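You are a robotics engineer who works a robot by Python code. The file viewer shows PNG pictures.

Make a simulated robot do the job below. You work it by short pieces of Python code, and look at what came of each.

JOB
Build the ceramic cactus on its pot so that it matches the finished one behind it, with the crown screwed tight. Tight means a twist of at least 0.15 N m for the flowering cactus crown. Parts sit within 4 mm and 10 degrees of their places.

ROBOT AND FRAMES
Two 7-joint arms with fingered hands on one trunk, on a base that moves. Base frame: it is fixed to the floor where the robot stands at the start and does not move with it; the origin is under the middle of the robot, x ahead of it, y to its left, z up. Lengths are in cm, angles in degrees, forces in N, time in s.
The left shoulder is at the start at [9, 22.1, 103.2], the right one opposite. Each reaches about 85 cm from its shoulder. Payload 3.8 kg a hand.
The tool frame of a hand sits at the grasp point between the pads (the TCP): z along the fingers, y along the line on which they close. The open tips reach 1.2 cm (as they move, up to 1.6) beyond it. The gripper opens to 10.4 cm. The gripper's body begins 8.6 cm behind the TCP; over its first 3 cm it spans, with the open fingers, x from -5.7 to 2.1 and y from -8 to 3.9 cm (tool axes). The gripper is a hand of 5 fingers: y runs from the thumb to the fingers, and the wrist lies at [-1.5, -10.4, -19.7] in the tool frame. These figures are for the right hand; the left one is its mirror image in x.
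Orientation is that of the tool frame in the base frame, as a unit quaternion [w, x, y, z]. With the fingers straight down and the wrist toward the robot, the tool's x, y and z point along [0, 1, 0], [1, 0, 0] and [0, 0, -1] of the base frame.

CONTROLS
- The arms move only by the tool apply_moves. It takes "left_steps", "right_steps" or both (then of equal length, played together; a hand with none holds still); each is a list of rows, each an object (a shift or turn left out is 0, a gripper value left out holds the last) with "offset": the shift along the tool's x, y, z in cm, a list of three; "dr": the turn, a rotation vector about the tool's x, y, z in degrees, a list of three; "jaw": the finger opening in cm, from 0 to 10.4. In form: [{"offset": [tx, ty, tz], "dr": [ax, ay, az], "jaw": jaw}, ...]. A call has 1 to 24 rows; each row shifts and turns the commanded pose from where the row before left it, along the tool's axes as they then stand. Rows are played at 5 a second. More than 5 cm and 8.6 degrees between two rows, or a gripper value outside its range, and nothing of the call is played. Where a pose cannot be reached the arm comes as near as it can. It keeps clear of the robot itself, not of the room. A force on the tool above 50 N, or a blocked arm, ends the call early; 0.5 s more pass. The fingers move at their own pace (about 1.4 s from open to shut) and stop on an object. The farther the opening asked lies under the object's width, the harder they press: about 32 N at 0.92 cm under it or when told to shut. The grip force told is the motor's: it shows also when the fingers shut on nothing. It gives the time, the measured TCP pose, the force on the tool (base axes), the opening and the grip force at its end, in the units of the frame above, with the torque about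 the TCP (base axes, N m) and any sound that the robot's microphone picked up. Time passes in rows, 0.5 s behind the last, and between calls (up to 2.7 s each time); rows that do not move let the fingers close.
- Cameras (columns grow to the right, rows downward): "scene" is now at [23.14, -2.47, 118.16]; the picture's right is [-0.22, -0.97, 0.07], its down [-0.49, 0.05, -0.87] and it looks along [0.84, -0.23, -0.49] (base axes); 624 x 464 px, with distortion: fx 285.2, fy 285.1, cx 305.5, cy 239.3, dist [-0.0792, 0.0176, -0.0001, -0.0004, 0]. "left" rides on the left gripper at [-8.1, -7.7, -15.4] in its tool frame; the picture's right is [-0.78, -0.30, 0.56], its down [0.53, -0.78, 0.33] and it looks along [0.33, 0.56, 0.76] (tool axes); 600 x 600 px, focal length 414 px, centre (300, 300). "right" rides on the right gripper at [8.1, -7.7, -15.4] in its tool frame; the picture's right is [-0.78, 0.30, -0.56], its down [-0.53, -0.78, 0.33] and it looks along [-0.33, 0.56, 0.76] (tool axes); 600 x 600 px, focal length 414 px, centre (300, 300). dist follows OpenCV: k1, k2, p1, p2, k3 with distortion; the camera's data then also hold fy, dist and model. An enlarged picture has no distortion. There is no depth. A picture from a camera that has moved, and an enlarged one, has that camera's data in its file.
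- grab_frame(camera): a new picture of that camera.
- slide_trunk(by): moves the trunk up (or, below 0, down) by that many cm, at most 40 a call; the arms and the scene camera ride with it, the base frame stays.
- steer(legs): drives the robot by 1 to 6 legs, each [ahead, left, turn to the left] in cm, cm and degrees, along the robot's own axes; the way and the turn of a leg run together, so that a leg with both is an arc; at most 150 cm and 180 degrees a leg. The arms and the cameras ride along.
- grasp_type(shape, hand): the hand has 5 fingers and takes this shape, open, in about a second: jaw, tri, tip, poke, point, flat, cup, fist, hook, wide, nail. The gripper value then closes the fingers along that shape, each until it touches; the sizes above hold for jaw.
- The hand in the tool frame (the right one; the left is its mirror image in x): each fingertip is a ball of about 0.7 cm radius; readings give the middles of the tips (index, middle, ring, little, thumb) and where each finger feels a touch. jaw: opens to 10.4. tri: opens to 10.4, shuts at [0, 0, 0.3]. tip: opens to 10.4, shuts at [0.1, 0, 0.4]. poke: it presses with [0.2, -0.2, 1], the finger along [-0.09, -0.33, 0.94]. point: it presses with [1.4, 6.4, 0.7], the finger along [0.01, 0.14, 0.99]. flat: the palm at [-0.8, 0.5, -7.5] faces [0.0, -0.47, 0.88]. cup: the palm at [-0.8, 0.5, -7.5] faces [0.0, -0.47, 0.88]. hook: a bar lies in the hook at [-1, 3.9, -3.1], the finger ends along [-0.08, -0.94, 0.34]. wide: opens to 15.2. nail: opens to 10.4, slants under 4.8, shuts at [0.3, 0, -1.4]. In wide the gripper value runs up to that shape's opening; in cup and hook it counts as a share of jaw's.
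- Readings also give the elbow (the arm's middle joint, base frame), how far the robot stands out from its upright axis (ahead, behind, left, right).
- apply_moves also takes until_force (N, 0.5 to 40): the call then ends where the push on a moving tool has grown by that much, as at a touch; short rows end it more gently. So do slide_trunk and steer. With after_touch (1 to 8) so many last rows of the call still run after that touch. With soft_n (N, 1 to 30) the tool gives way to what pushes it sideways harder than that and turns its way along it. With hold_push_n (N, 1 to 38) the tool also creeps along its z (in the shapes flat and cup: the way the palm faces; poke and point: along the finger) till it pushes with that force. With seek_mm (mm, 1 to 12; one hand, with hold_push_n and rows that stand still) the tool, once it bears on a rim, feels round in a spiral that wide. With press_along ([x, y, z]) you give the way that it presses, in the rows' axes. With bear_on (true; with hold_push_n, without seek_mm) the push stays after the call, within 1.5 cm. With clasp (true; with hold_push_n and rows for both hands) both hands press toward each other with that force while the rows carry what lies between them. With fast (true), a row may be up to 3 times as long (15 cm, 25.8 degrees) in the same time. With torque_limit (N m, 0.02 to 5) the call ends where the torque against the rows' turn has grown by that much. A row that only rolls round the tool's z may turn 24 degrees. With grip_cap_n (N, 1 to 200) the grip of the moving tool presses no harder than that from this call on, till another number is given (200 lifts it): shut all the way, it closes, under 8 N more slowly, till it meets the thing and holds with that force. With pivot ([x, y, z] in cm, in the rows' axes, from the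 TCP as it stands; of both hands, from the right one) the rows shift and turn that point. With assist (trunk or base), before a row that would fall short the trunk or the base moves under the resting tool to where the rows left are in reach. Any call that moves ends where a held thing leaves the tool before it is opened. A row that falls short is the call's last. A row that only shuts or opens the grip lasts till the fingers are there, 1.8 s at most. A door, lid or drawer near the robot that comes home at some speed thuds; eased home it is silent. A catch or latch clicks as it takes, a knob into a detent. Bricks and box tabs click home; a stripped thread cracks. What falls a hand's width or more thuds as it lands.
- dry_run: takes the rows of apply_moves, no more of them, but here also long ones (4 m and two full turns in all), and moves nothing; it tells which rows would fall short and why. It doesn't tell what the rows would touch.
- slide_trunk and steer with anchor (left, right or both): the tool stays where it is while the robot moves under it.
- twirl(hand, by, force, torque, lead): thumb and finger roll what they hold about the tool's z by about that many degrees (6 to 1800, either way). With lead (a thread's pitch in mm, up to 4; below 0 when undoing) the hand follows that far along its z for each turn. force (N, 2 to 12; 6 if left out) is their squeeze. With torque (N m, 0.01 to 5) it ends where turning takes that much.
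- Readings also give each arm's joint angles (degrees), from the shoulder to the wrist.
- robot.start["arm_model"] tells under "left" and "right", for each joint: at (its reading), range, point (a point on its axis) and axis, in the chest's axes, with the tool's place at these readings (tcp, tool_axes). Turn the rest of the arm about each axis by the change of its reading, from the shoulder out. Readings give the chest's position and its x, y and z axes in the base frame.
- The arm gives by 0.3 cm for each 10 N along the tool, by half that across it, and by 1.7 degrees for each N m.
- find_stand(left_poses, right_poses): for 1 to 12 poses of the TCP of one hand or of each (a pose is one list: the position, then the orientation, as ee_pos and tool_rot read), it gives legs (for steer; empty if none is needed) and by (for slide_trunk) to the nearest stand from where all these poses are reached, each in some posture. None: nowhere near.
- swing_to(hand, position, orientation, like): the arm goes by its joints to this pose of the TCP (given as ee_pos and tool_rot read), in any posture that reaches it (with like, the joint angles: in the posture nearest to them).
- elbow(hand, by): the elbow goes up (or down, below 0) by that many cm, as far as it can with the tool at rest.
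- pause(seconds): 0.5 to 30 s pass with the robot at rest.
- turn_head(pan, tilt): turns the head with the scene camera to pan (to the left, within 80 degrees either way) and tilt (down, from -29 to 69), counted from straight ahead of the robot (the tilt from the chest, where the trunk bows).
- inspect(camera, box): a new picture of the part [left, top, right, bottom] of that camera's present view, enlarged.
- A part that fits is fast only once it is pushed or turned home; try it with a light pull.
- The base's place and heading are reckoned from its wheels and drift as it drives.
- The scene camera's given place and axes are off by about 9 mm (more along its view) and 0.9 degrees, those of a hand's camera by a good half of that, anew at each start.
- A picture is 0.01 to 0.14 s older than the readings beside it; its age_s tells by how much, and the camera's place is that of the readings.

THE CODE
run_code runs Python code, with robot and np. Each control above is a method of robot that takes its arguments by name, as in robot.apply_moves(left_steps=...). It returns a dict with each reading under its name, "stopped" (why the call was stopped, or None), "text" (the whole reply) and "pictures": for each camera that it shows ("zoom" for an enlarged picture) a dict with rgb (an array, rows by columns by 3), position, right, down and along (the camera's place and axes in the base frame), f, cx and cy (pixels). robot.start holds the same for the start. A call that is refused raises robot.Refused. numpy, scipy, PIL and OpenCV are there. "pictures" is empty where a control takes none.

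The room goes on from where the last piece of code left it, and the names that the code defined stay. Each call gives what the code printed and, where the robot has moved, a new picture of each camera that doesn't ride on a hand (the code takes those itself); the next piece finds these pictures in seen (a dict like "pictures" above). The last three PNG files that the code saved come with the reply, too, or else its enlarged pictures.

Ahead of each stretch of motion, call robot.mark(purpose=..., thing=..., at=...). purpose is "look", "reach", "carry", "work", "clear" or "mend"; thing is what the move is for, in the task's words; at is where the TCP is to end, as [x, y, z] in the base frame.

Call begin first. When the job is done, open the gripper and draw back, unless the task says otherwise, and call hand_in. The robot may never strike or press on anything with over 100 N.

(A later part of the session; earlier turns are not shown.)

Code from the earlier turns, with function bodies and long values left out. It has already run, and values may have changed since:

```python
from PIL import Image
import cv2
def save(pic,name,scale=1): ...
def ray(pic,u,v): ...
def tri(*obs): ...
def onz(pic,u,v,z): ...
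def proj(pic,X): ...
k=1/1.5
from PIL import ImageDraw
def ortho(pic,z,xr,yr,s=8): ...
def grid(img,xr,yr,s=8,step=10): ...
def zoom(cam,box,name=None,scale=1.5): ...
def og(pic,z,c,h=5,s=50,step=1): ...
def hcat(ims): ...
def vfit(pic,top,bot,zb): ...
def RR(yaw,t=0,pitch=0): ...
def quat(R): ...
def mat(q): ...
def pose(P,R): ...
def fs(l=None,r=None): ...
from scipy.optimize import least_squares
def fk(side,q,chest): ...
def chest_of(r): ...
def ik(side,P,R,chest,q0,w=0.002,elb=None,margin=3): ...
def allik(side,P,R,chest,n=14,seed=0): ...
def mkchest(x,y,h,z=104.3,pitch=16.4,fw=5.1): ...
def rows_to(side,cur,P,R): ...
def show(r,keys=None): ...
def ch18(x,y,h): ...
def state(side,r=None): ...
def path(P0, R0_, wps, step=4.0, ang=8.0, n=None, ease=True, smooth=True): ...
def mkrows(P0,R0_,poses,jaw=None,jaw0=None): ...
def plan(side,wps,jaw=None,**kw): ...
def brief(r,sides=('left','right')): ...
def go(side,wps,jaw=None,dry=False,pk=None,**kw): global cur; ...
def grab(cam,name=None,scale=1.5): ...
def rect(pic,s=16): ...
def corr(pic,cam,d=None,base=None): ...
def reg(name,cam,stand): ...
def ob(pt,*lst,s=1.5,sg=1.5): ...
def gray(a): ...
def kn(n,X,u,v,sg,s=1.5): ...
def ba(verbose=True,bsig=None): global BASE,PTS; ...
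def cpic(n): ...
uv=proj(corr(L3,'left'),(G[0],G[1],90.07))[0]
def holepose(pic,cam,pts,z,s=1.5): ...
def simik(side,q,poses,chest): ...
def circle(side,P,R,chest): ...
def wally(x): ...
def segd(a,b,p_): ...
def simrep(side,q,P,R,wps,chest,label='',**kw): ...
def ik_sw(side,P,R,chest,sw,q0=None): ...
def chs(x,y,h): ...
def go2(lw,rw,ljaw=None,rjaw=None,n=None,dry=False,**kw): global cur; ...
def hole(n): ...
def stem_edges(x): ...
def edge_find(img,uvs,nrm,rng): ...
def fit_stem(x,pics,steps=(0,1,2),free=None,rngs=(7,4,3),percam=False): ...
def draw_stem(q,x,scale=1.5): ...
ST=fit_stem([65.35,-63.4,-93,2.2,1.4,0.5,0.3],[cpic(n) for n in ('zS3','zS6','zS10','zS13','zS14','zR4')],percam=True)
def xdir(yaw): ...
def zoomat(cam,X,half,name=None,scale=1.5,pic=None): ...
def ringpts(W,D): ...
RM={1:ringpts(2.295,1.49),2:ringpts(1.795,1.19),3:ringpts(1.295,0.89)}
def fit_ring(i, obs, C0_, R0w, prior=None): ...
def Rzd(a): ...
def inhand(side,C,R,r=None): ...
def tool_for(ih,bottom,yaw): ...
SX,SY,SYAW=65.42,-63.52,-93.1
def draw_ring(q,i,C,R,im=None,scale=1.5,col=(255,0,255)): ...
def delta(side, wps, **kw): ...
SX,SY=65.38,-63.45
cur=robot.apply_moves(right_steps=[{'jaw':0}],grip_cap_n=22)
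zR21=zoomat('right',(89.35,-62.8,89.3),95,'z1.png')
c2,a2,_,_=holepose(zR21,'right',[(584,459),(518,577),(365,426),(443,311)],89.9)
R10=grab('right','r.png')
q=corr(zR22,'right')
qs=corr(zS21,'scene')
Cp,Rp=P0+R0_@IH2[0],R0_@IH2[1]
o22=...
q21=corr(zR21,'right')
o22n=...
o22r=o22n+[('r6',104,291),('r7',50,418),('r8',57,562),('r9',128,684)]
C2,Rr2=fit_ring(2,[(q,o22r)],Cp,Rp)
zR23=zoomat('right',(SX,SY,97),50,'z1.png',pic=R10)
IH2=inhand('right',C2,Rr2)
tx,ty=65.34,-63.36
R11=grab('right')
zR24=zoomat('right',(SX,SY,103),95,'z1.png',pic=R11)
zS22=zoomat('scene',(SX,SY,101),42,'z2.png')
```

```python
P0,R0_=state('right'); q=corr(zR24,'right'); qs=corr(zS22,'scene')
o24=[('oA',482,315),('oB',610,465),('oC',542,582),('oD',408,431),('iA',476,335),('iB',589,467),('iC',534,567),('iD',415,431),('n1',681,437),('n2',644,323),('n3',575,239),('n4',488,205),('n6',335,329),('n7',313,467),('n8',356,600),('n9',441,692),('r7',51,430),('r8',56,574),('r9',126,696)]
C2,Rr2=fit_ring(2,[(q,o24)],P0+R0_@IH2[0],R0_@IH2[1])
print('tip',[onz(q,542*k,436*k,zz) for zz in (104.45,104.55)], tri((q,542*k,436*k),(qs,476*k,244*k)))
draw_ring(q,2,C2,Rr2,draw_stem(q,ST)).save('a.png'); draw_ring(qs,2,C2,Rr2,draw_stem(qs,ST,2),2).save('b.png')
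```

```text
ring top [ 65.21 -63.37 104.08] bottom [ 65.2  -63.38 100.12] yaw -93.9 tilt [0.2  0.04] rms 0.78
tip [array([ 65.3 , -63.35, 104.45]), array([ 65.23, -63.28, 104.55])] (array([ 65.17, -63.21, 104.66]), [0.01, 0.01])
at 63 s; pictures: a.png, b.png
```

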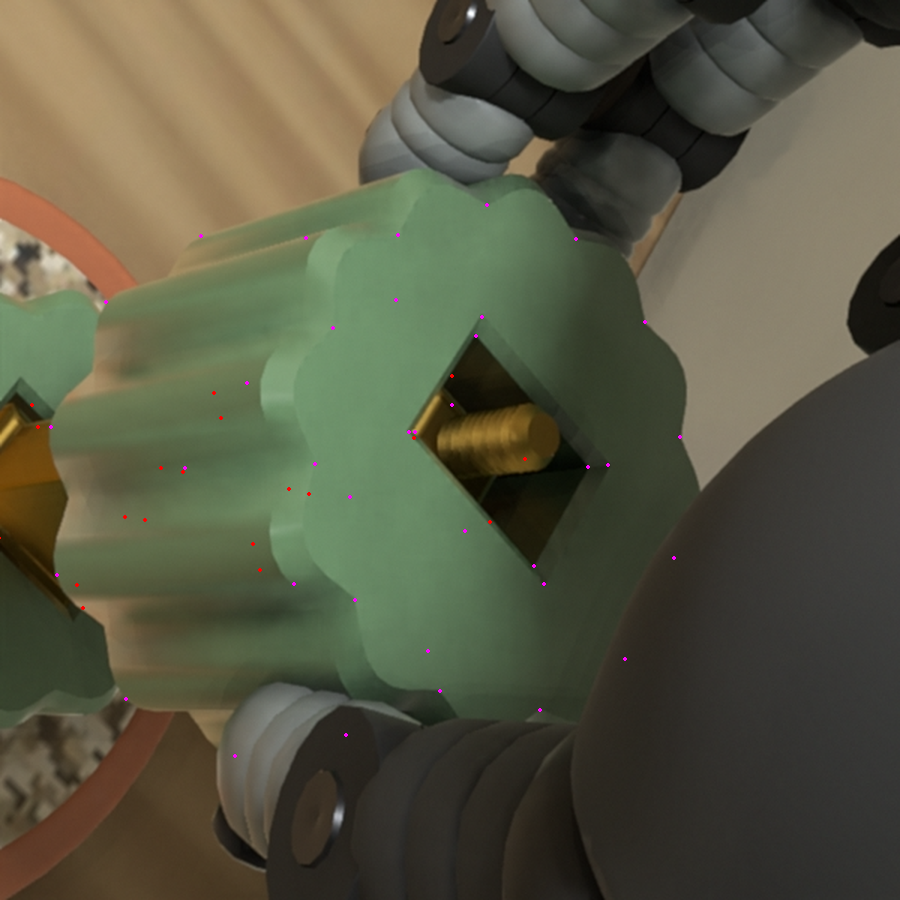

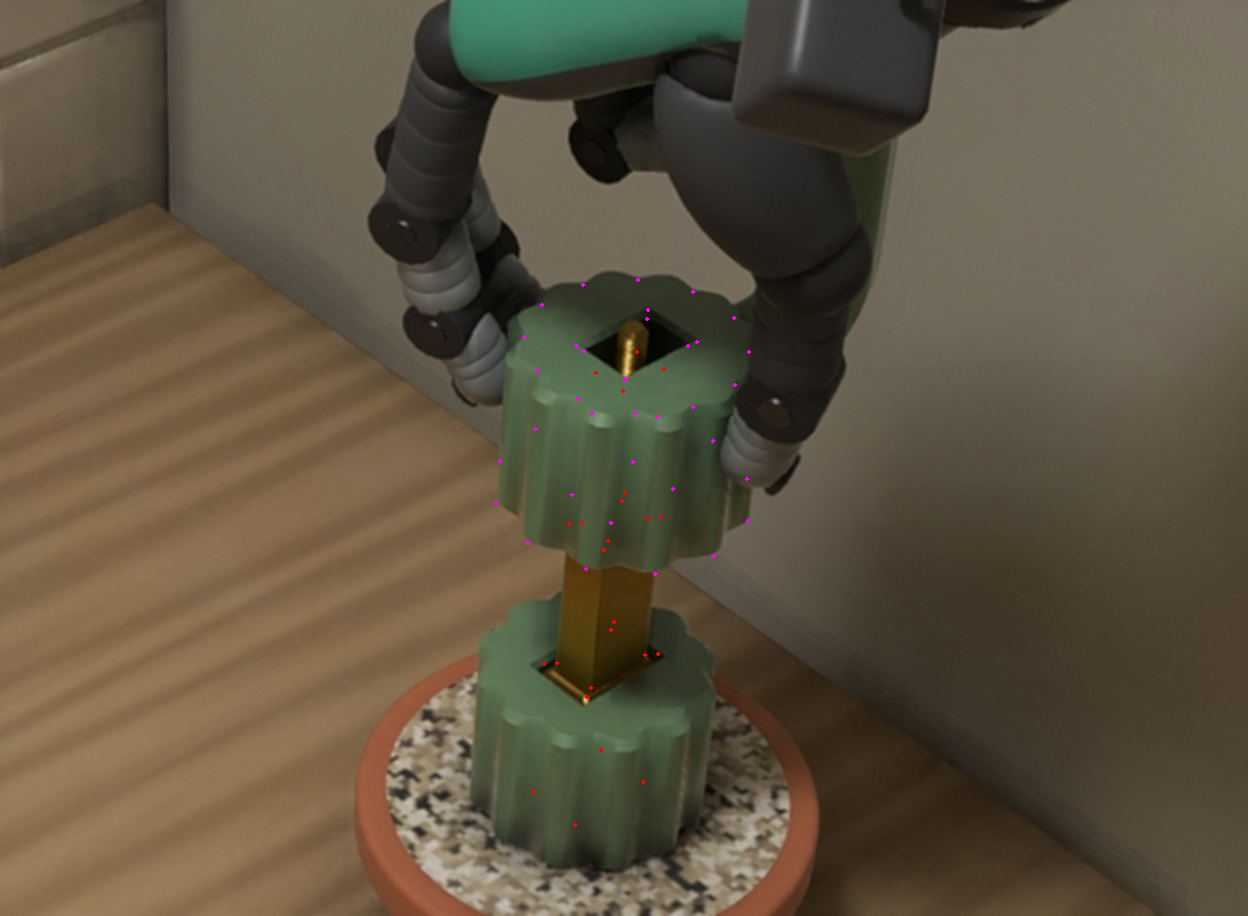

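```python
delta('right',[((0.05,0.05,-0.5),(0,0,0.7)),((0.05,0.05,-4.9),(0,0,0.7))],pk=dict(step=0.45,smooth=False,ease=False),until_force=6)
R12=grab('right'); zR25=zoomat('right',(SX,SY,99.5),120,'z1.png',pic=R12); cR12=cur
zS23=zoomat('scene',(SX,SY,98),42,'z2.png')
```

```text
t 65.9 stopped: None base [24.69, -15.96, -0.1] out [47.1, 38.8, 54.3, 52.3]
  right [65.32, -63.01, 98.51] yaw 11.6 z [ 0.02 -0.11 -0.99] F [-0.1, -2.5, -0.7] T [0.06, -0.03, -0.03] w 3.86 g 22.1 elb [25.31, -57.57, 105.52] q [-8.4, 39.3, 31.2, 112.8, 51.2, -79.8, -21.0]
  | left_touch: [[-0.7, 2.41, 0.37], [0.88, 2.51, 0.4], -, -, [-0.06, -2.58, 0.22]]
  | right_touch: [[0.7, 2.12, 0.36], [-0.86, 2.32, 0.41], -, -, [-0.06, -2.95, 0.38]]
  | right joints allow a turn about the tool's z of: [250.0, -170.0]
at 66 s; pictures: scene, z1.png, z2.png
```

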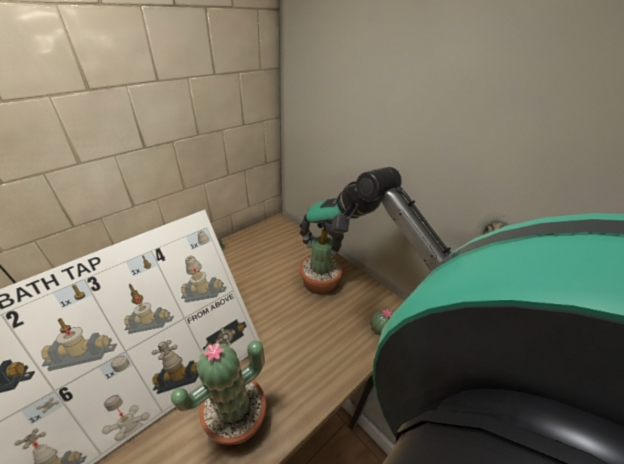

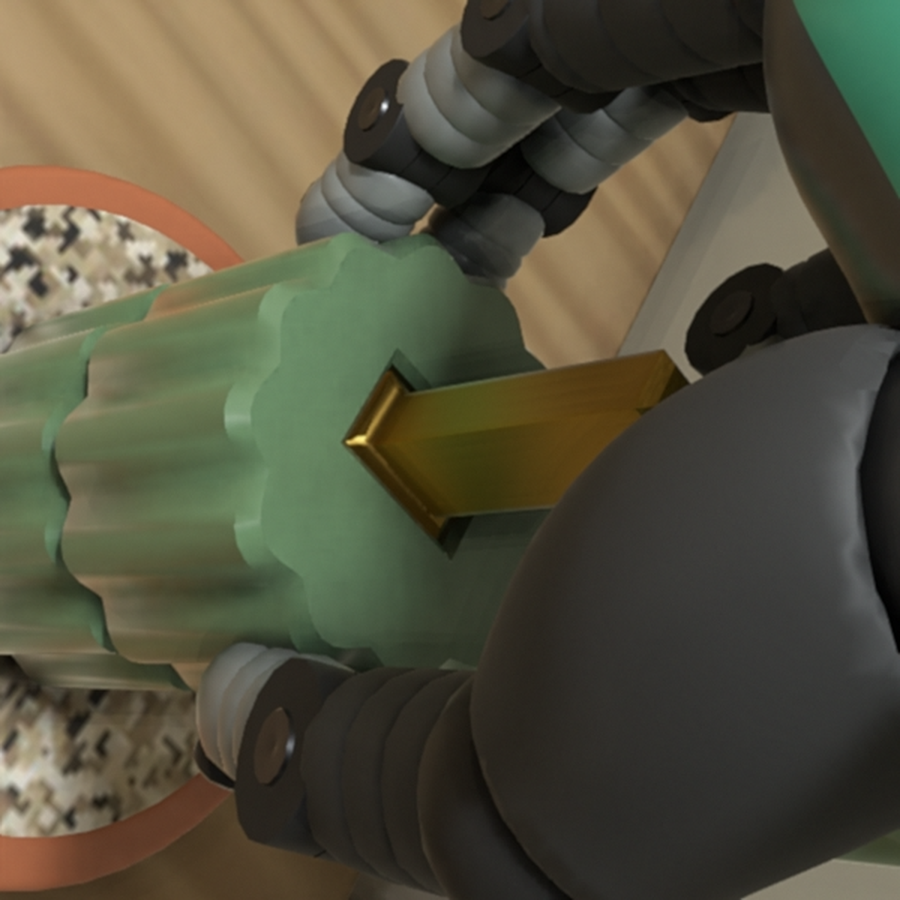

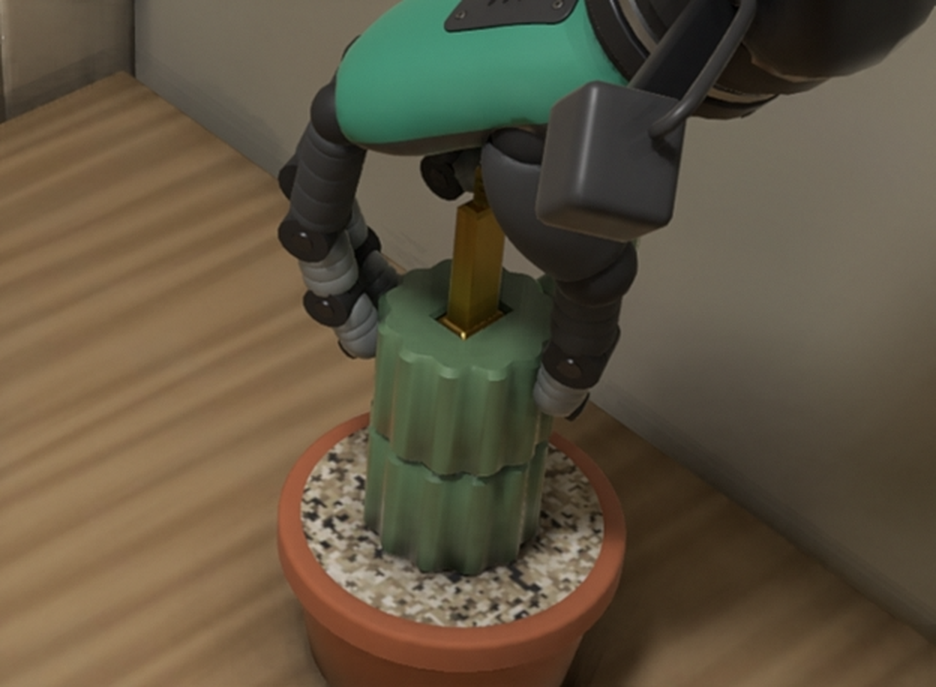

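```python
P0,R0_=state('right')
W=[(P0+[0,0,9.5],R0_),((60,-61.5,109),RR(-15))]
s=simrep('right',cur['right_joint angles'],P0,R0_,W,chest_of(cur),'clear')
CHK=dict(z=127.5,pitch=2.1,fw=-2.05)
CR=np.array([46.0,-63.3,87.6])
for B in ((20,-24,-35),(19,-22,-45),(20,-27,-30),(18,-20,-55)):
    print('BASE',B)
    # right hand anchored during the drive
    q=s[0].copy(); mw=99
    for f_ in np.linspace(0.1,1,10):
        c=mkchest(24.7+(B[0]-24.7)*f_,-16+(B[1]+16)*f_,B[2]*f_,**CHK); q,e,pts=ik('right',s[1],s[2],c,q,w=0.004); mw=min(mw,pts[3][1]-wally(pts[3][0]))
    print('  anchored elbow-wall %.1f'%mw,q.round(0),pts[3])
    s1=simrep('right',q,s[1],s[2],[(CR+[0,0,12],RR(-30)),(CR,RR(-30))],c,'  crown')
    s2=simrep('right',*s1,[(CR+[2,0,18],RR(-10)),((65.3,-63.4,108),RR(20)),((65.3,-63.4,104.5),RR(20))],c,'  over')
    s3=simrep('right',*s2,[((65.3,-63.4,104.5),RR(-58))],c,'  turn')
    PL,RL=state('left'); Rz=Rzd(B[2]); PL2=Rz@(PL-[24.7,-16,0])+[B[0],B[1],0]; print('  left rides to',PL2)
    l1=simrep('left',cur['left_joint angles'],PL2,Rz@RL,[((65.3,-63.4,110),RR(-18))],c,'  Lover')
    l2=simrep('left',*l1,[((65.3,-63.4,102.3),RR(-18))],c,'  Lseat')
```

```text
clear n 7 maxerr 0.00 q [  -6.   39.   42.  130.   46. -101.   11.] elb [ 26. -58. 106.] elbow-wall 14.7 wrist-wall 12.0 forearm-stem 19.0 arm-model 33.1 minElbZ 106 j6min -101
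BASE (20, -24, -35)
  anchored elbow-wall 12.3 [ 48.  17. -30. 101.  30. -95.  17.] [ 22.9  -61.71 109.4 ]
  crown n 9 maxerr 0.00 q [  5.  33. -24. 117.  14. -71.  31.] elb [  4. -58. 102.] elbow-wall 12.8 wrist-wall 15.9 forearm-stem 29.1 arm-model 34.6 minElbZ 102 j6min -95
  over n 11 maxerr 0.00 q [ 56.  14. -31.  73.  54. -82. -26.] elb [ 26. -62. 113.] elbow-wall 10.2 wrist-wall 8.0 forearm-stem 22.4 arm-model 35.0 minElbZ 103 j6min -91
  turn n 11 maxerr 0.00 q [ 53.   4. -37.  81.   1. -99.  54.] elb [ 29. -57. 111.] elbow-wall 13.0 wrist-wall 8.7 forearm-stem 22.3 arm-model 29.3 minElbZ 110 j6min -99
  left rides to [ 62.79 -33.46 115.97]
  Lover n 9 maxerr 0.00 q [ 76.  -4. -60.  62.  24. -96.  67.] elb [ 55. -27. 121.] elbow-wall 49.2 wrist-wall 17.6 forearm-stem 27.3 arm-model 12.4 minElbZ 116 j6min -98
  Lseat n 3 maxerr 0.00 q [ 69.  -3. -64.  61.  21. -89.  70.] elb [ 54. -26. 117.] elbow-wall 49.5 wrist-wall 17.6 forearm-stem 20.5 arm-model 9.3 minElbZ 117 j6min -94
BASE (19, -22, -45)
  anchored elbow-wall 13.6 [ 55.   6. -35.  86.  30. -89.  11.] [ 21.43 -57.41 111.78]
  crown n 9 maxerr 0.00 q [ 18.  25. -33. 105.  16. -70.  23.] elb [  4. -54. 102.] elbow-wall 17.0 wrist-wall 15.9 forearm-stem 29.1 arm-model 34.6 minElbZ 102 j6min -90
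  over n 11 maxerr 0.00 q [ 68.  -2. -34.  47.  54. -77. -38.] elb [ 26. -57. 118.] elbow-wall 14.6 wrist-wall 8.0 forearm-stem 22.4 arm-model 35.0 minElbZ 102 j6min -88
  turn n 11 maxerr 0.00 q [ 61.  -8. -42.  62.   4. -89.  51.] elb [ 27. -53. 115.] elbow-wall 18.1 wrist-wall 8.7 forearm-stem 22.4 arm-model 28.8 minElbZ 113 j6min -89
  left rides to [ 59.5  -38.75 115.97]
  Lover n 11 maxerr 0.00 q [ 74.   6. -56.  68.  23. -99.  68.] elb [ 56. -27. 120.] elbow-wall 49.0 wrist-wall 17.6 forearm-stem 27.2 arm-model 12.0 minElbZ 116 j6min -100
  Lseat n 3 maxerr 0.00 q [ 67.   7. -60.  67.  20. -92.  72.] elb [ 56. -26. 116.] elbow-wall 49.4 wrist-wall 17.6 forearm-stem 20.5 arm-model 8.8 minElbZ 116 j6min -97
BASE (20, -27, -30)
  anchored elbow-wall 9.9 [ 44.  20. -28. 109.  29. -98.  22.] [ 24.04 -65.06 108.43]
  crown n 9 maxerr 0.00 q [ -1.  36. -23. 123.  10. -72.  38.] elb [  4. -62. 103.] elbow-wall 9.3 wrist-wall 15.9 forearm-stem 29.1 arm-model 34.6 minElbZ 103 j6min -98
  over n 11 maxerr 0.00 q [ 51.  20. -30.  84.  53. -83. -19.] elb [ 26. -66. 111.] elbow-wall 6.3 wrist-wall 8.0 forearm-stem 22.4 arm-model 35.0 minElbZ 103 j6min -92
  turn n 11 maxerr 0.00 q [  49.    7.  -37.   88.    0. -104.   57.] elb [ 30. -60. 109.] elbow-wall 9.2 wrist-wall 8.7 forearm-stem 22.0 arm-model 29.9 minElbZ 109 j6min -104
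  left rides to [ 63.45 -32.7  115.97]
  Lover n 9 maxerr 0.00 q [ 75.  -5. -61.  67.  25. -96.  66.] elb [ 54. -27. 120.] elbow-wall 49.1 wrist-wall 17.6 forearm-stem 27.3 arm-model 11.9 minElbZ 116 j6min -98
  Lseat n 3 maxerr 0.00 q [ 68.  -4. -65.  66.  22. -90.  69.] elb [ 54. -26. 117.] elbow-wall 49.4 wrist-wall 17.6 forearm-stem 20.5 arm-model 8.8 minElbZ 117 j6min -95
BASE (18, -20, -55)
  anchored elbow-wall 14.5 [ 63.  -7. -38.  67.  31. -81.   3.] [ 20.42 -52.67 115.32]
  crown n 9 maxerr 0.00 q [ 28.  14. -40.  91.  18. -67.  16.] elb [  5. -49. 103.] elbow-wall 21.3 wrist-wall 15.9 forearm-stem 29.1 arm-model 34.6 minElbZ 103 j6min -85
  over n 11 maxerr 1.58 q [ 83. -20. -31.  11.  57. -64. -55.] elb [ 26. -50. 126.] elbow-wall 19.2 wrist-wall 8.5 forearm-stem 22.8 arm-model 35.0 minElbZ 103 j6min -85
  turn n 11 maxerr 1.17 q [ 77. -22. -55.  31.  20. -73.  51.] elb [ 26. -48. 122.] elbow-wall 23.6 wrist-wall 9.7 forearm-stem 22.4 arm-model 28.6 minElbZ 120 j6min -73
  left rides to [ 54.97 -43.53 115.97]
  Lover n 12 maxerr 0.00 q [  71.   17.  -52.   73.   23. -102.   70.] elb [ 58. -28. 119.] elbow-wall 48.7 wrist-wall 17.6 forearm-stem 27.0 arm-model 11.6 minElbZ 117 j6min -102
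  Lseat n 3 maxerr 0.00 q [ 64.  18. -55.  73.  20. -95.  73.] elb [ 58. -26. 116.] elbow-wall 49.1 wrist-wall 17.6 forearm-stem 20.5 arm-model 8.7 minElbZ 116 j6min -100
at 66 s; pictures: none, as the robot has not moved
```

```python
robot.mark(purpose='clear',thing='long-arm cactus ring',at=(state('right')[0]+[0,0,9]).tolist())
cur=robot.apply_moves(right_steps=[{'jaw':7.4}]); brief(cur,('right',))
cur=robot.slide_trunk(by=9); brief(cur); print(cur['chest position'],cur['chest axes'],cur['trunk travel left (down, up)'])
R13=grab('right'); zR26=zoomat('right',(SX,SY,99),110,'z1.png',pic=R13); cR13=cur
ch=chest_of(cur); CHK=dict(z=ch[0][2],pitch=np.degrees(np.arcsin(ch[1][0,2])),fw=ch[0][0]-24.7); print(CHK)
P0,R0_=state('right')
W=[((60,-61.5,109),RR(-15))]
s=simrep('right',cur['right_joint angles'],P0,R0_,W,ch,'clear')
for B in ((20.5,-24,-35),(20.5,-25,-40),(21,-26,-30)):
    print('BASE',B)
    q=s[0].copy(); mw=99
    for f_ in np.linspace(0.1,1,10):
        c=mkchest(24.7+(B[0]-24.7)*f_,-16+(B[1]+16)*f_,B[2]*f_,**CHK); q,e,pts=ik('right',s[1],s[2],c,q,w=0.004); mw=min(mw,pts[3][1]-wally(pts[3][0]))
    print('  anchored elbow-wall %.1f'%mw,q.round(0),pts[3])
    s1=simrep('right',q,s[1],s[2],[(CR+[0,0,12],RR(-30)),(CR,RR(-30))],c,'  crown')
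    s2=simrep('right',*s1,[(CR+[2,0,18],RR(-10)),((65.3,-63.4,108),RR(20)),((65.3,-63.4,104.5),RR(20))],c,'  over')
    s3=simrep('right',*s2,[((65.3,-63.4,104.5),RR(-58))],c,'  turn')
    PL,RL=state('left'); Rz=Rzd(B[2]); PL2=Rz@(PL-[24.7,-16,0])+[B[0],B[1],0]; print('  left rides to',PL2)
    l1=simrep('left',cur['left_joint angles'],PL2,Rz@RL,[((65.3,-63.4,110),RR(-18))],c,'  Lover')
    l2=simrep('left',*l1,[((65.3,-63.4,102.3),RR(-18))],c,'  Lseat')
```

```text
t 67.6 stopped: None base [24.69, -15.96, -0.1] out [48.0, 38.8, 54.3, 52.3]
  right [65.36, -63.01, 98.47] yaw 11.7 z [ 0.02 -0.12 -0.99] F [0.0, -0.4, 1.0] T [0.04, 0.02, -0.01] w 7.45 g 0.0 elb [25.4, -57.81, 105.47] q [-8.4, 39.4, 31.1, 112.6, 51.2, -79.8, -21.0]
  | left_mean force: [0.21, 0.05, -1.67]
  | left_touch: [[-0.79, 2.38, 0.44], [0.89, 2.5, 0.41], -, -, [-0.04, -2.59, 0.24]]
  | right_mean force: [-0.12, -0.4, 0.11]
  | right joints allow a turn about the tool's z of: [250.0, -170.0]
t 69.3 stopped: None base [24.69, -15.96, -0.1] out [47.9, 38.8, 53.8, 52.2]
  left [65.31, 0.74, 124.81] yaw -45.3 z [-0.   -0.01 -1.  ] F [-0.4, -0.2, -1.8] T [-0.02, 0.02, 0.01] w 4.04 g 19.4 elb [40.6, 29.93, 126.65] q [46.9, 56.6, -25.5, 124.8, 79.8, -86.9, 7.2]
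  right [65.37, -62.95, 107.57] yaw 11.7 z [ 0.02 -0.12 -0.99] F [0.0, -0.7, -0.5] T [0.01, -0.03, -0.03] w 7.45 g 0.1 elb [23.97, -58.83, 115.73] q [-10.4, 42.8, 28.8, 110.9, 52.7, -77.1, -19.0]
  | left_touch: [[-0.64, 2.38, 0.36], [0.73, 2.49, 0.39], -, -, [-0.04, -2.63, 0.29]]
[21.9, -16.1, 136.31] [[1.0, -0.0034, -0.0024], [0.0034, 1.0, -0.0001], [0.0024, 0.0001, 1.0]] [-43.4, 2.2]
{'z': np.float64(136.31), 'pitch': np.float64(0.13751000284121573), 'fw': np.float64(-2.8000000000000007)}
clear n 5 maxerr 0.00 q [-17.  32.  36. 127.  38. -86.   8.] elb [ 21. -55. 113.] elbow-wall 16.3 wrist-wall 12.6 forearm-stem 25.6 arm-model 35.6 minElbZ 113 j6min -86
BASE (20.5, -24, -35)
  anchored elbow-wall 16.3 [ 33.  13. -26.  99.  22. -85.  11.] [ 20.34 -57.52 113.72]
  crown n 9 maxerr 0.00 q [ -2.  23. -21. 103.   7. -57.  23.] elb [  4. -52. 109.] elbow-wall 17.3 wrist-wall 15.9 forearm-stem 29.1 arm-model 34.6 minElbZ 109 j6min -85
  over n 11 maxerr 0.00 q [ 47.  12. -29.  67.  49. -74. -34.] elb [ 25. -60. 118.] elbow-wall 13.9 wrist-wall 8.0 forearm-stem 22.4 arm-model 35.0 minElbZ 109 j6min -80
  turn n 11 maxerr 0.00 q [ 40.  -1. -31.  76.  -9. -88.  51.] elb [ 27. -53. 116.] elbow-wall 15.6 wrist-wall 8.7 forearm-stem 22.4 arm-model 28.9 minElbZ 115 j6min -88
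  left rides to [ 63.37 -33.58 124.81]
  Lover n 10 maxerr 0.00 q [ 65.  -6. -61.  59.  17. -88.  68.] elb [ 53. -26. 125.] elbow-wall 50.0 wrist-wall 17.6 forearm-stem 27.4 arm-model 16.7 minElbZ 123 j6min -92
  Lseat n 3 maxerr 0.00 q [ 60.  -7. -64.  52.  14. -79.  71.] elb [ 51. -26. 123.] elbow-wall 50.0 wrist-wall 17.6 forearm-stem 20.5 arm-model 14.5 minElbZ 123 j6min -85
BASE (20.5, -25, -40)
  anchored elbow-wall 16.4 [ 36.   8. -30.  95.  20. -84.  10.] [ 20.15 -56.99 114.21]
  crown n 9 maxerr 0.00 q [  2.  21. -27. 100.   6. -58.  22.] elb [  4. -52. 109.] elbow-wall 17.8 wrist-wall 15.9 forearm-stem 29.1 arm-model 34.6 minElbZ 109 j6min -84
  over n 11 maxerr 0.00 q [ 50.   5. -32.  61.  49. -72. -35.] elb [ 25. -59. 119.] elbow-wall 14.4 wrist-wall 8.0 forearm-stem 22.4 arm-model 35.0 minElbZ 109 j6min -81
  turn n 11 maxerr 0.00 q [ 43.  -6. -35.  70. -10. -86.  52.] elb [ 27. -53. 117.] elbow-wall 16.2 wrist-wall 8.7 forearm-stem 22.4 arm-model 29.0 minElbZ 116 j6min -86
  left rides to [ 62.37 -38.28 124.81]
  Lover n 10 maxerr 0.00 q [ 61.   3. -59.  70.  16. -93.  70.] elb [ 55. -26. 124.] elbow-wall 49.9 wrist-wall 17.6 forearm-stem 27.4 arm-model 15.6 minElbZ 122 j6min -94
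  Lseat n 3 maxerr 0.00 q [ 56.   3. -62.  64.  13. -84.  73.] elb [ 54. -26. 121.] elbow-wall 50.2 wrist-wall 17.6 forearm-stem 20.5 arm-model 12.8 minElbZ 121 j6min -90
BASE (21, -26, -30)
  anchored elbow-wall 14.7 [ 28.  17. -23. 107.  20. -88.  15.] [ 20.78 -60.06 112.66]
  crown n 9 maxerr 0.00 q [-10.  25. -18. 109.   3. -58.  28.] elb [  4. -55. 109.] elbow-wall 14.8 wrist-wall 15.9 forearm-stem 29.1 arm-model 34.6 minElbZ 109 j6min -88
  over n 11 maxerr 0.00 q [ 40.  18. -27.  78.  49. -75. -27.] elb [ 25. -63. 116.] elbow-wall 10.9 wrist-wall 8.0 forearm-stem 22.4 arm-model 35.0 minElbZ 110 j6min -80
  turn n 11 maxerr 0.00 q [ 35.   3. -30.  84. -11. -92.  53.] elb [ 27. -55. 114.] elbow-wall 12.6 wrist-wall 8.7 forearm-stem 22.4 arm-model 29.3 minElbZ 113 j6min -92
  left rides to [ 64.54 -31.81 124.81]
  Lover n 10 maxerr 0.00 q [ 64.  -8. -62.  61.  17. -88.  67.] elb [ 52. -26. 125.] elbow-wall 49.9 wrist-wall 17.6 forearm-stem 27.4 arm-model 16.5 minElbZ 123 j6min -92
  Lseat n 3 maxerr 0.00 q [ 59.  -9. -66.  54.  14. -79.  70.] elb [ 51. -26. 123.] elbow-wall 50.0 wrist-wall 17.6 forearm-stem 20.5 arm-model 14.3 minElbZ 123 j6min -85
at 69 s; pictures: scene, z1.png
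```

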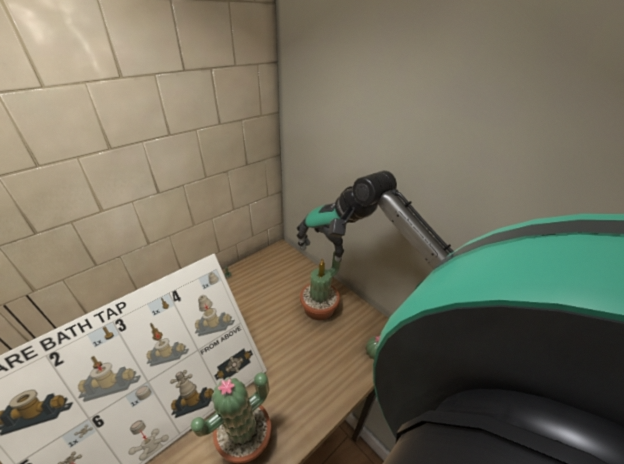

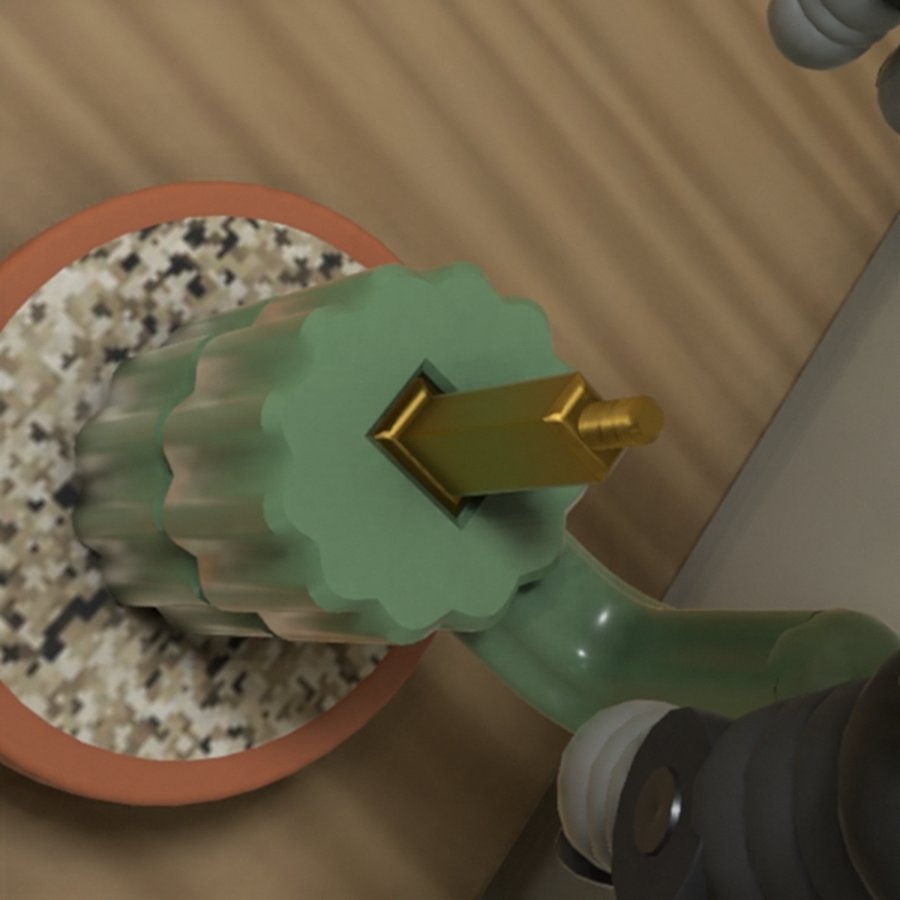

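```python
zS24=zoomat('scene',(SX,SY,97),42)
robot.mark(purpose='carry',thing='short-arm cactus ring',at=[65.3,-63.4,102.3])
cur=robot.steer(legs=[[-1.7,-10.7,-37]],anchor='right'); brief(cur); print(cur['chest position'],cur['chest axes'])
cur=robot.turn_head(pan=-12,tilt=48)
S7=grab('scene'); R14=grab('right'); cR14=cur
zR27=zoomat('right',(SX,SY,99),110,'z1.png',pic=R14)
zS25=zoomat('scene',(SX,SY,97),42,'z2.png',pic=S7)
zS26=zoomat('scene',(46,-63.3,88),39,'z3.png',pic=S7)
```

```text
t 75.2 stopped: None base [19.66, -25.62, -37.9] out [64.6, 37.5, 53.8, 32.3]
  left [61.95, -36.89, 124.94] yaw -83.0 z [-0. -0. -1.] F [0.1, 0.5, -2.1] T [0.02, 0.03, 0.01] w 4.04 g 20.3 elb [60.13, 1.38, 126.7] q [47.2, 56.5, -25.4, 124.8, 80.0, -87.1, 7.3]
  right [64.88, -63.53, 107.56] yaw 11.0 z [ 0.01 -0.11 -0.99] F [-0.5, 0.6, -0.8] T [0.01, 0.01, -0.03] w 7.45 g 0.1 elb [23.61, -59.77, 118.13] q [46.6, 8.9, -33.6, 75.5, 37.0, -74.3, -19.0]
  | left_touch: [[-0.83, 2.41, 0.38], [0.79, 2.56, 0.46], -, -, [0.0, -2.61, 0.36]]
[17.49, -23.5, 136.43] [[0.7892, -0.6141, -0.0022], [0.6141, 0.7892, -0.0001], [0.0018, -0.0012, 1.0]]
at 77 s; pictures: scene, z1.png, z2.png, z3.png
```

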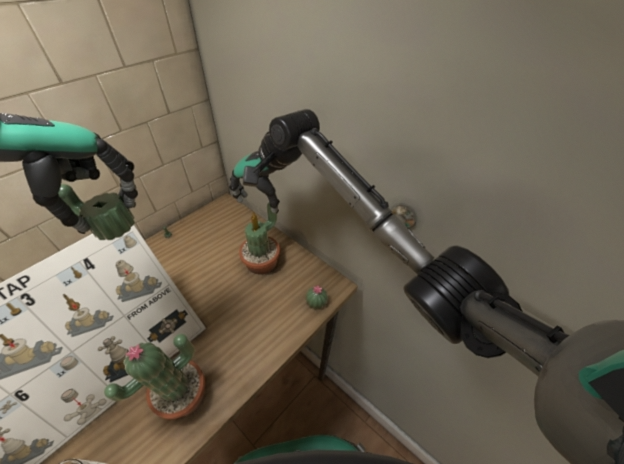

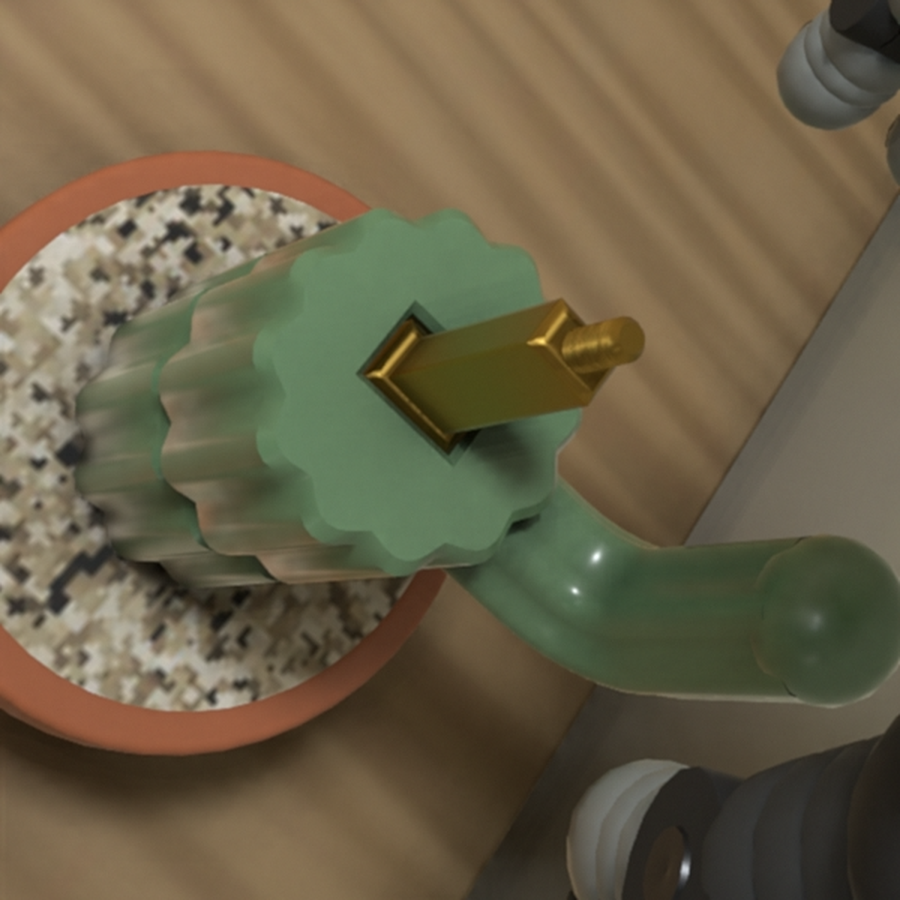

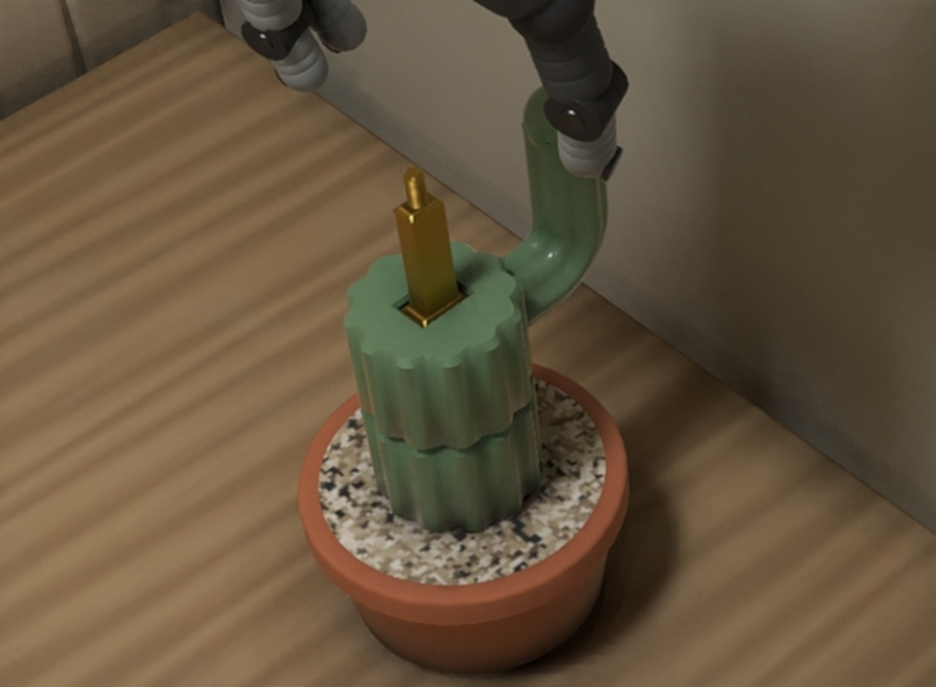

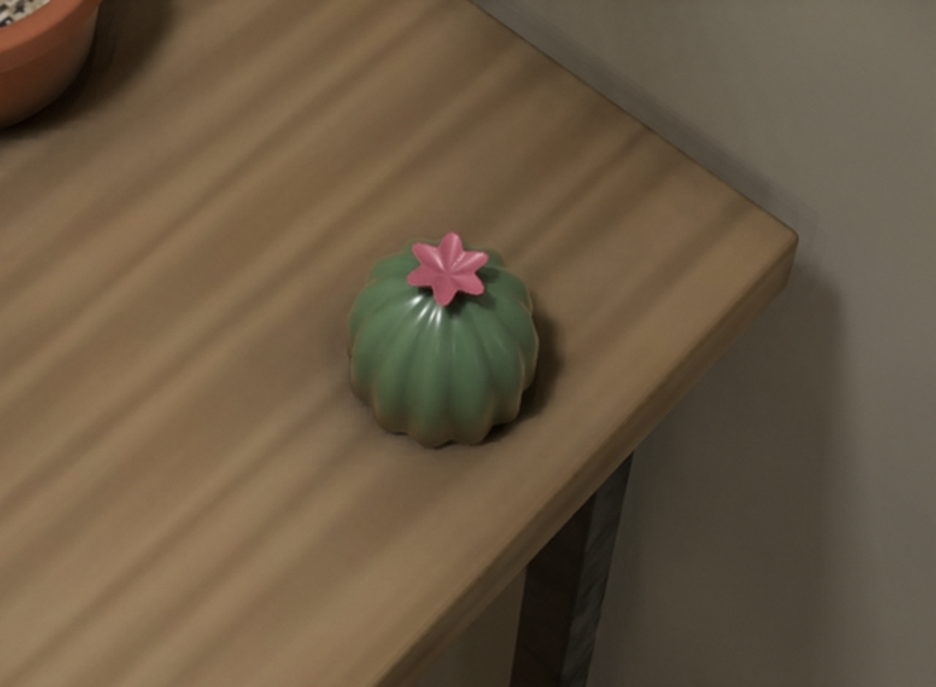

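```python
zW=zoom('scene',[355,180,459,256],'z1.png')
s7=corr(S7,'scene'); o,d=ray(s7,403,215); t_=(wally(40)-o[1])/d[1]; print('wall thing on wall plane',o+t_*d)
q=corr(zR27,'right'); qs=corr(zS25,'scene'); q26=corr(zR26,'right')
print('tip now',tri((q,631*k,339*k),(qs,414*k,170*k)),onz(q,631*k,339*k,104.53),'before',onz(q26,649*k,418*k,104.53))
for qq,pp in ((q,((415,301),(453,466),(357,375))),(q26,((426,359),(461,529),(365,436)))):
    Pc=np.array([onz(qq,u*k,v*k,99.25) for u,v in pp]); print((Pc[0]+Pc[1])/2,np.degrees(np.arctan2(*(Pc[1]-Pc[2])[[1,0]])),np.degrees(np.arctan2(*(Pc[0]-Pc[2])[[1,0]])))
ST3=fit_stem([65.4,-63.5,-93,2.19,1.37,0.5,0.3],[q,qs],steps=(2,),free=[0,1,2],rngs=(12,6,3))
draw_stem(qs,ST3,2).save('b.png'); draw_stem(q,ST3).save('a.png')
qc=corr(zS26,'scene')
print('flower',tri((qc,447*k,268*k),(cpic('zS11'),412,177),(cpic('R0'),548*k,547*k),(cpic('zS1'),560,316)))
```

```text
wall thing on wall plane [ 37.07 -75.65 112.16]
tip now (array([ 65.7 , -62.53, 104.62]), [0.05, 0.05]) [ 65.78 -62.53 104.53] before [ 65.18 -63.13 104.53]
[ 65.87 -62.55  99.25] -91.62781068665909 -0.8077699514499282
[ 65.29 -63.2   99.25] -92.1964280172982 -2.5910248781232337
[  65.44  -63.99 -130.83    2.19    1.37    0.5     0.3 ] n 8 med res 0.45 []
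flower (array([ 46.13, -63.34,  91.23]), [0.61, 0.2, 0.25, 0.18])
at 77 s; pictures: z1.png, b.png, a.png
```

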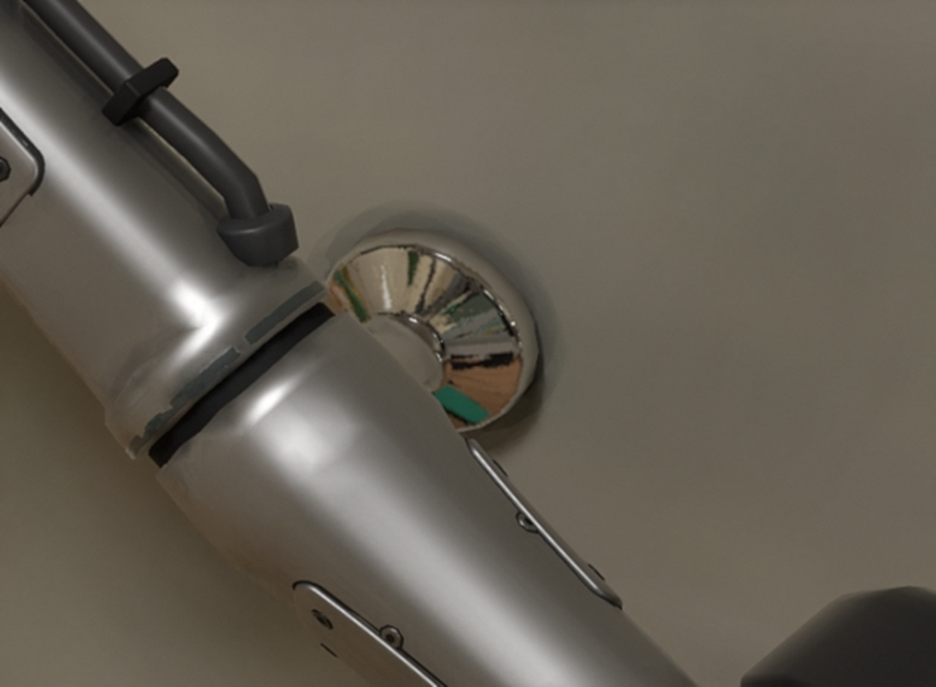

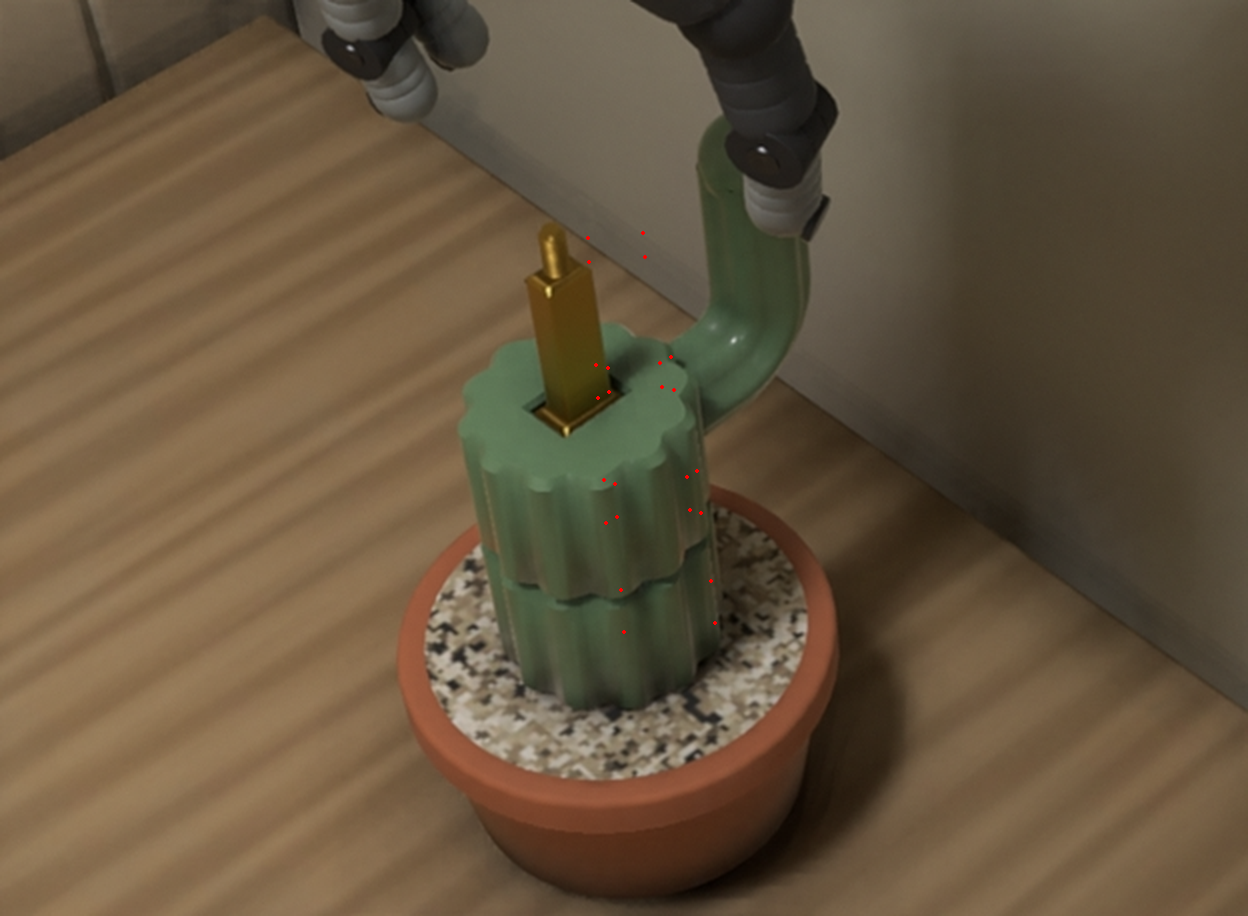

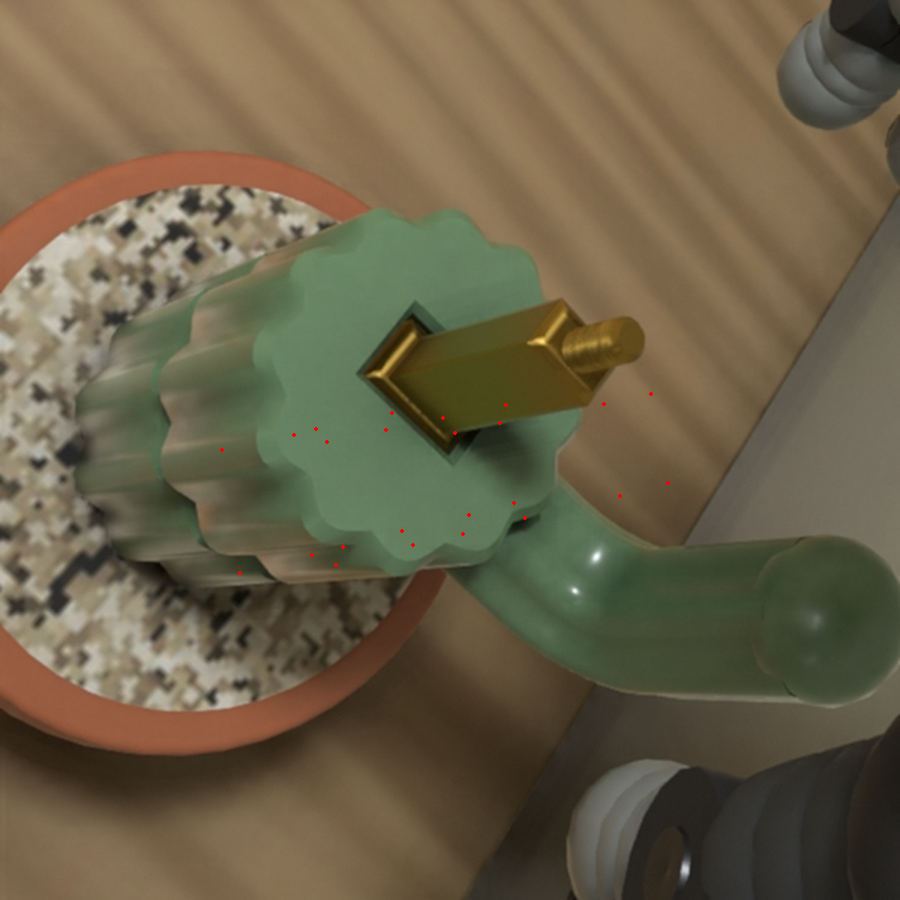

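```python
ST3=fit_stem([65.85,-62.58,-92,2.19,1.37,0.5,0.3],[q,qs],steps=(2,),free=[0,1,2],rngs=(5,3,2))
Pb=np.array([onz(qc,u*k,v*k,86.05) for u,v in ((437,448),(476,444),(393,433),(510,421),(361,400))])
s_=least_squares(lambda x:np.linalg.norm(Pb[:,:2]-x[:2],axis=1)-2.68,[46,-63]); print('crown base',s_.x,s_.fun)
o,d=ray(qc,448*k,268*k); t_=((s_.x-o[:2])@d[:2])/(d[:2]@d[:2]); print('flower on axis',o+t_*d)
CRN=s_.x
# profile from the early side view
qq=cpic('zS1'); FL=tri((cpic('zS11'),412,177),(cpic('R0'),548*k,547*k),(cpic('zS1'),560,316)); print(FL)
def vplane(qp,c,ang,h=4.5,s=70,z0=85,z1=93):
    t=np.array([np.cos(ang),np.sin(ang),0]); a,b=np.meshgrid(np.arange(-h,h,1/s),np.arange(z1,z0,-1/s))
    P=np.array([c[0],c[1],0])+a.ravel()[:,None]*t+b.ravel()[:,None]*np.array([0,0,1.]); uv_=proj(qp,P).astype(np.float32)-0.5
    im=Image.fromarray(cv2.remap(qp['rgb'],uv_[:,0].reshape(a.shape),uv_[:,1].reshape(a.shape),cv2.INTER_CUBIC)); d=ImageDraw.Draw(im)
    for zz in np.arange(np.ceil(z0),z1):
        d.text((2,(z1-zz)*s-5),'%g'%zz,fill=(255,255,0))
        for aa in np.arange(-np.floor(h),h): u,v=(aa+h)*s,(z1-zz)*s; d.ellipse([u-1.5,v-1.5,u+1.5,v+1.5],fill=(255,0,0))
    return im
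def side(qp,c,**kw):
    v=np.array(c[:2])-qp['position'][:2]; return vplane(qp,c,np.arctan2(v[1],v[0])-np.pi/2,**kw)
hcat([side(qq,FL[0]),side(cpic('zS4'),(53.36,-29.33),z0=101,z1=109.5)]).save('a.png'); draw_stem(qs,ST3,2).save('b.png')
```

```text
[ 65.84 -62.59 -97.55   2.19   1.37   0.5    0.3 ] n 11 med res 0.75 []
crown base [ 46.68 -63.25] [ 0.03  0.03 -0.   -0.06 -0.04]
flower on axis [ 46.74 -63.21  91.02]
(array([ 46.04, -63.63,  91.07]), [0.02, 0.02, 0.01])
at 77 s; pictures: a.png, b.png
```

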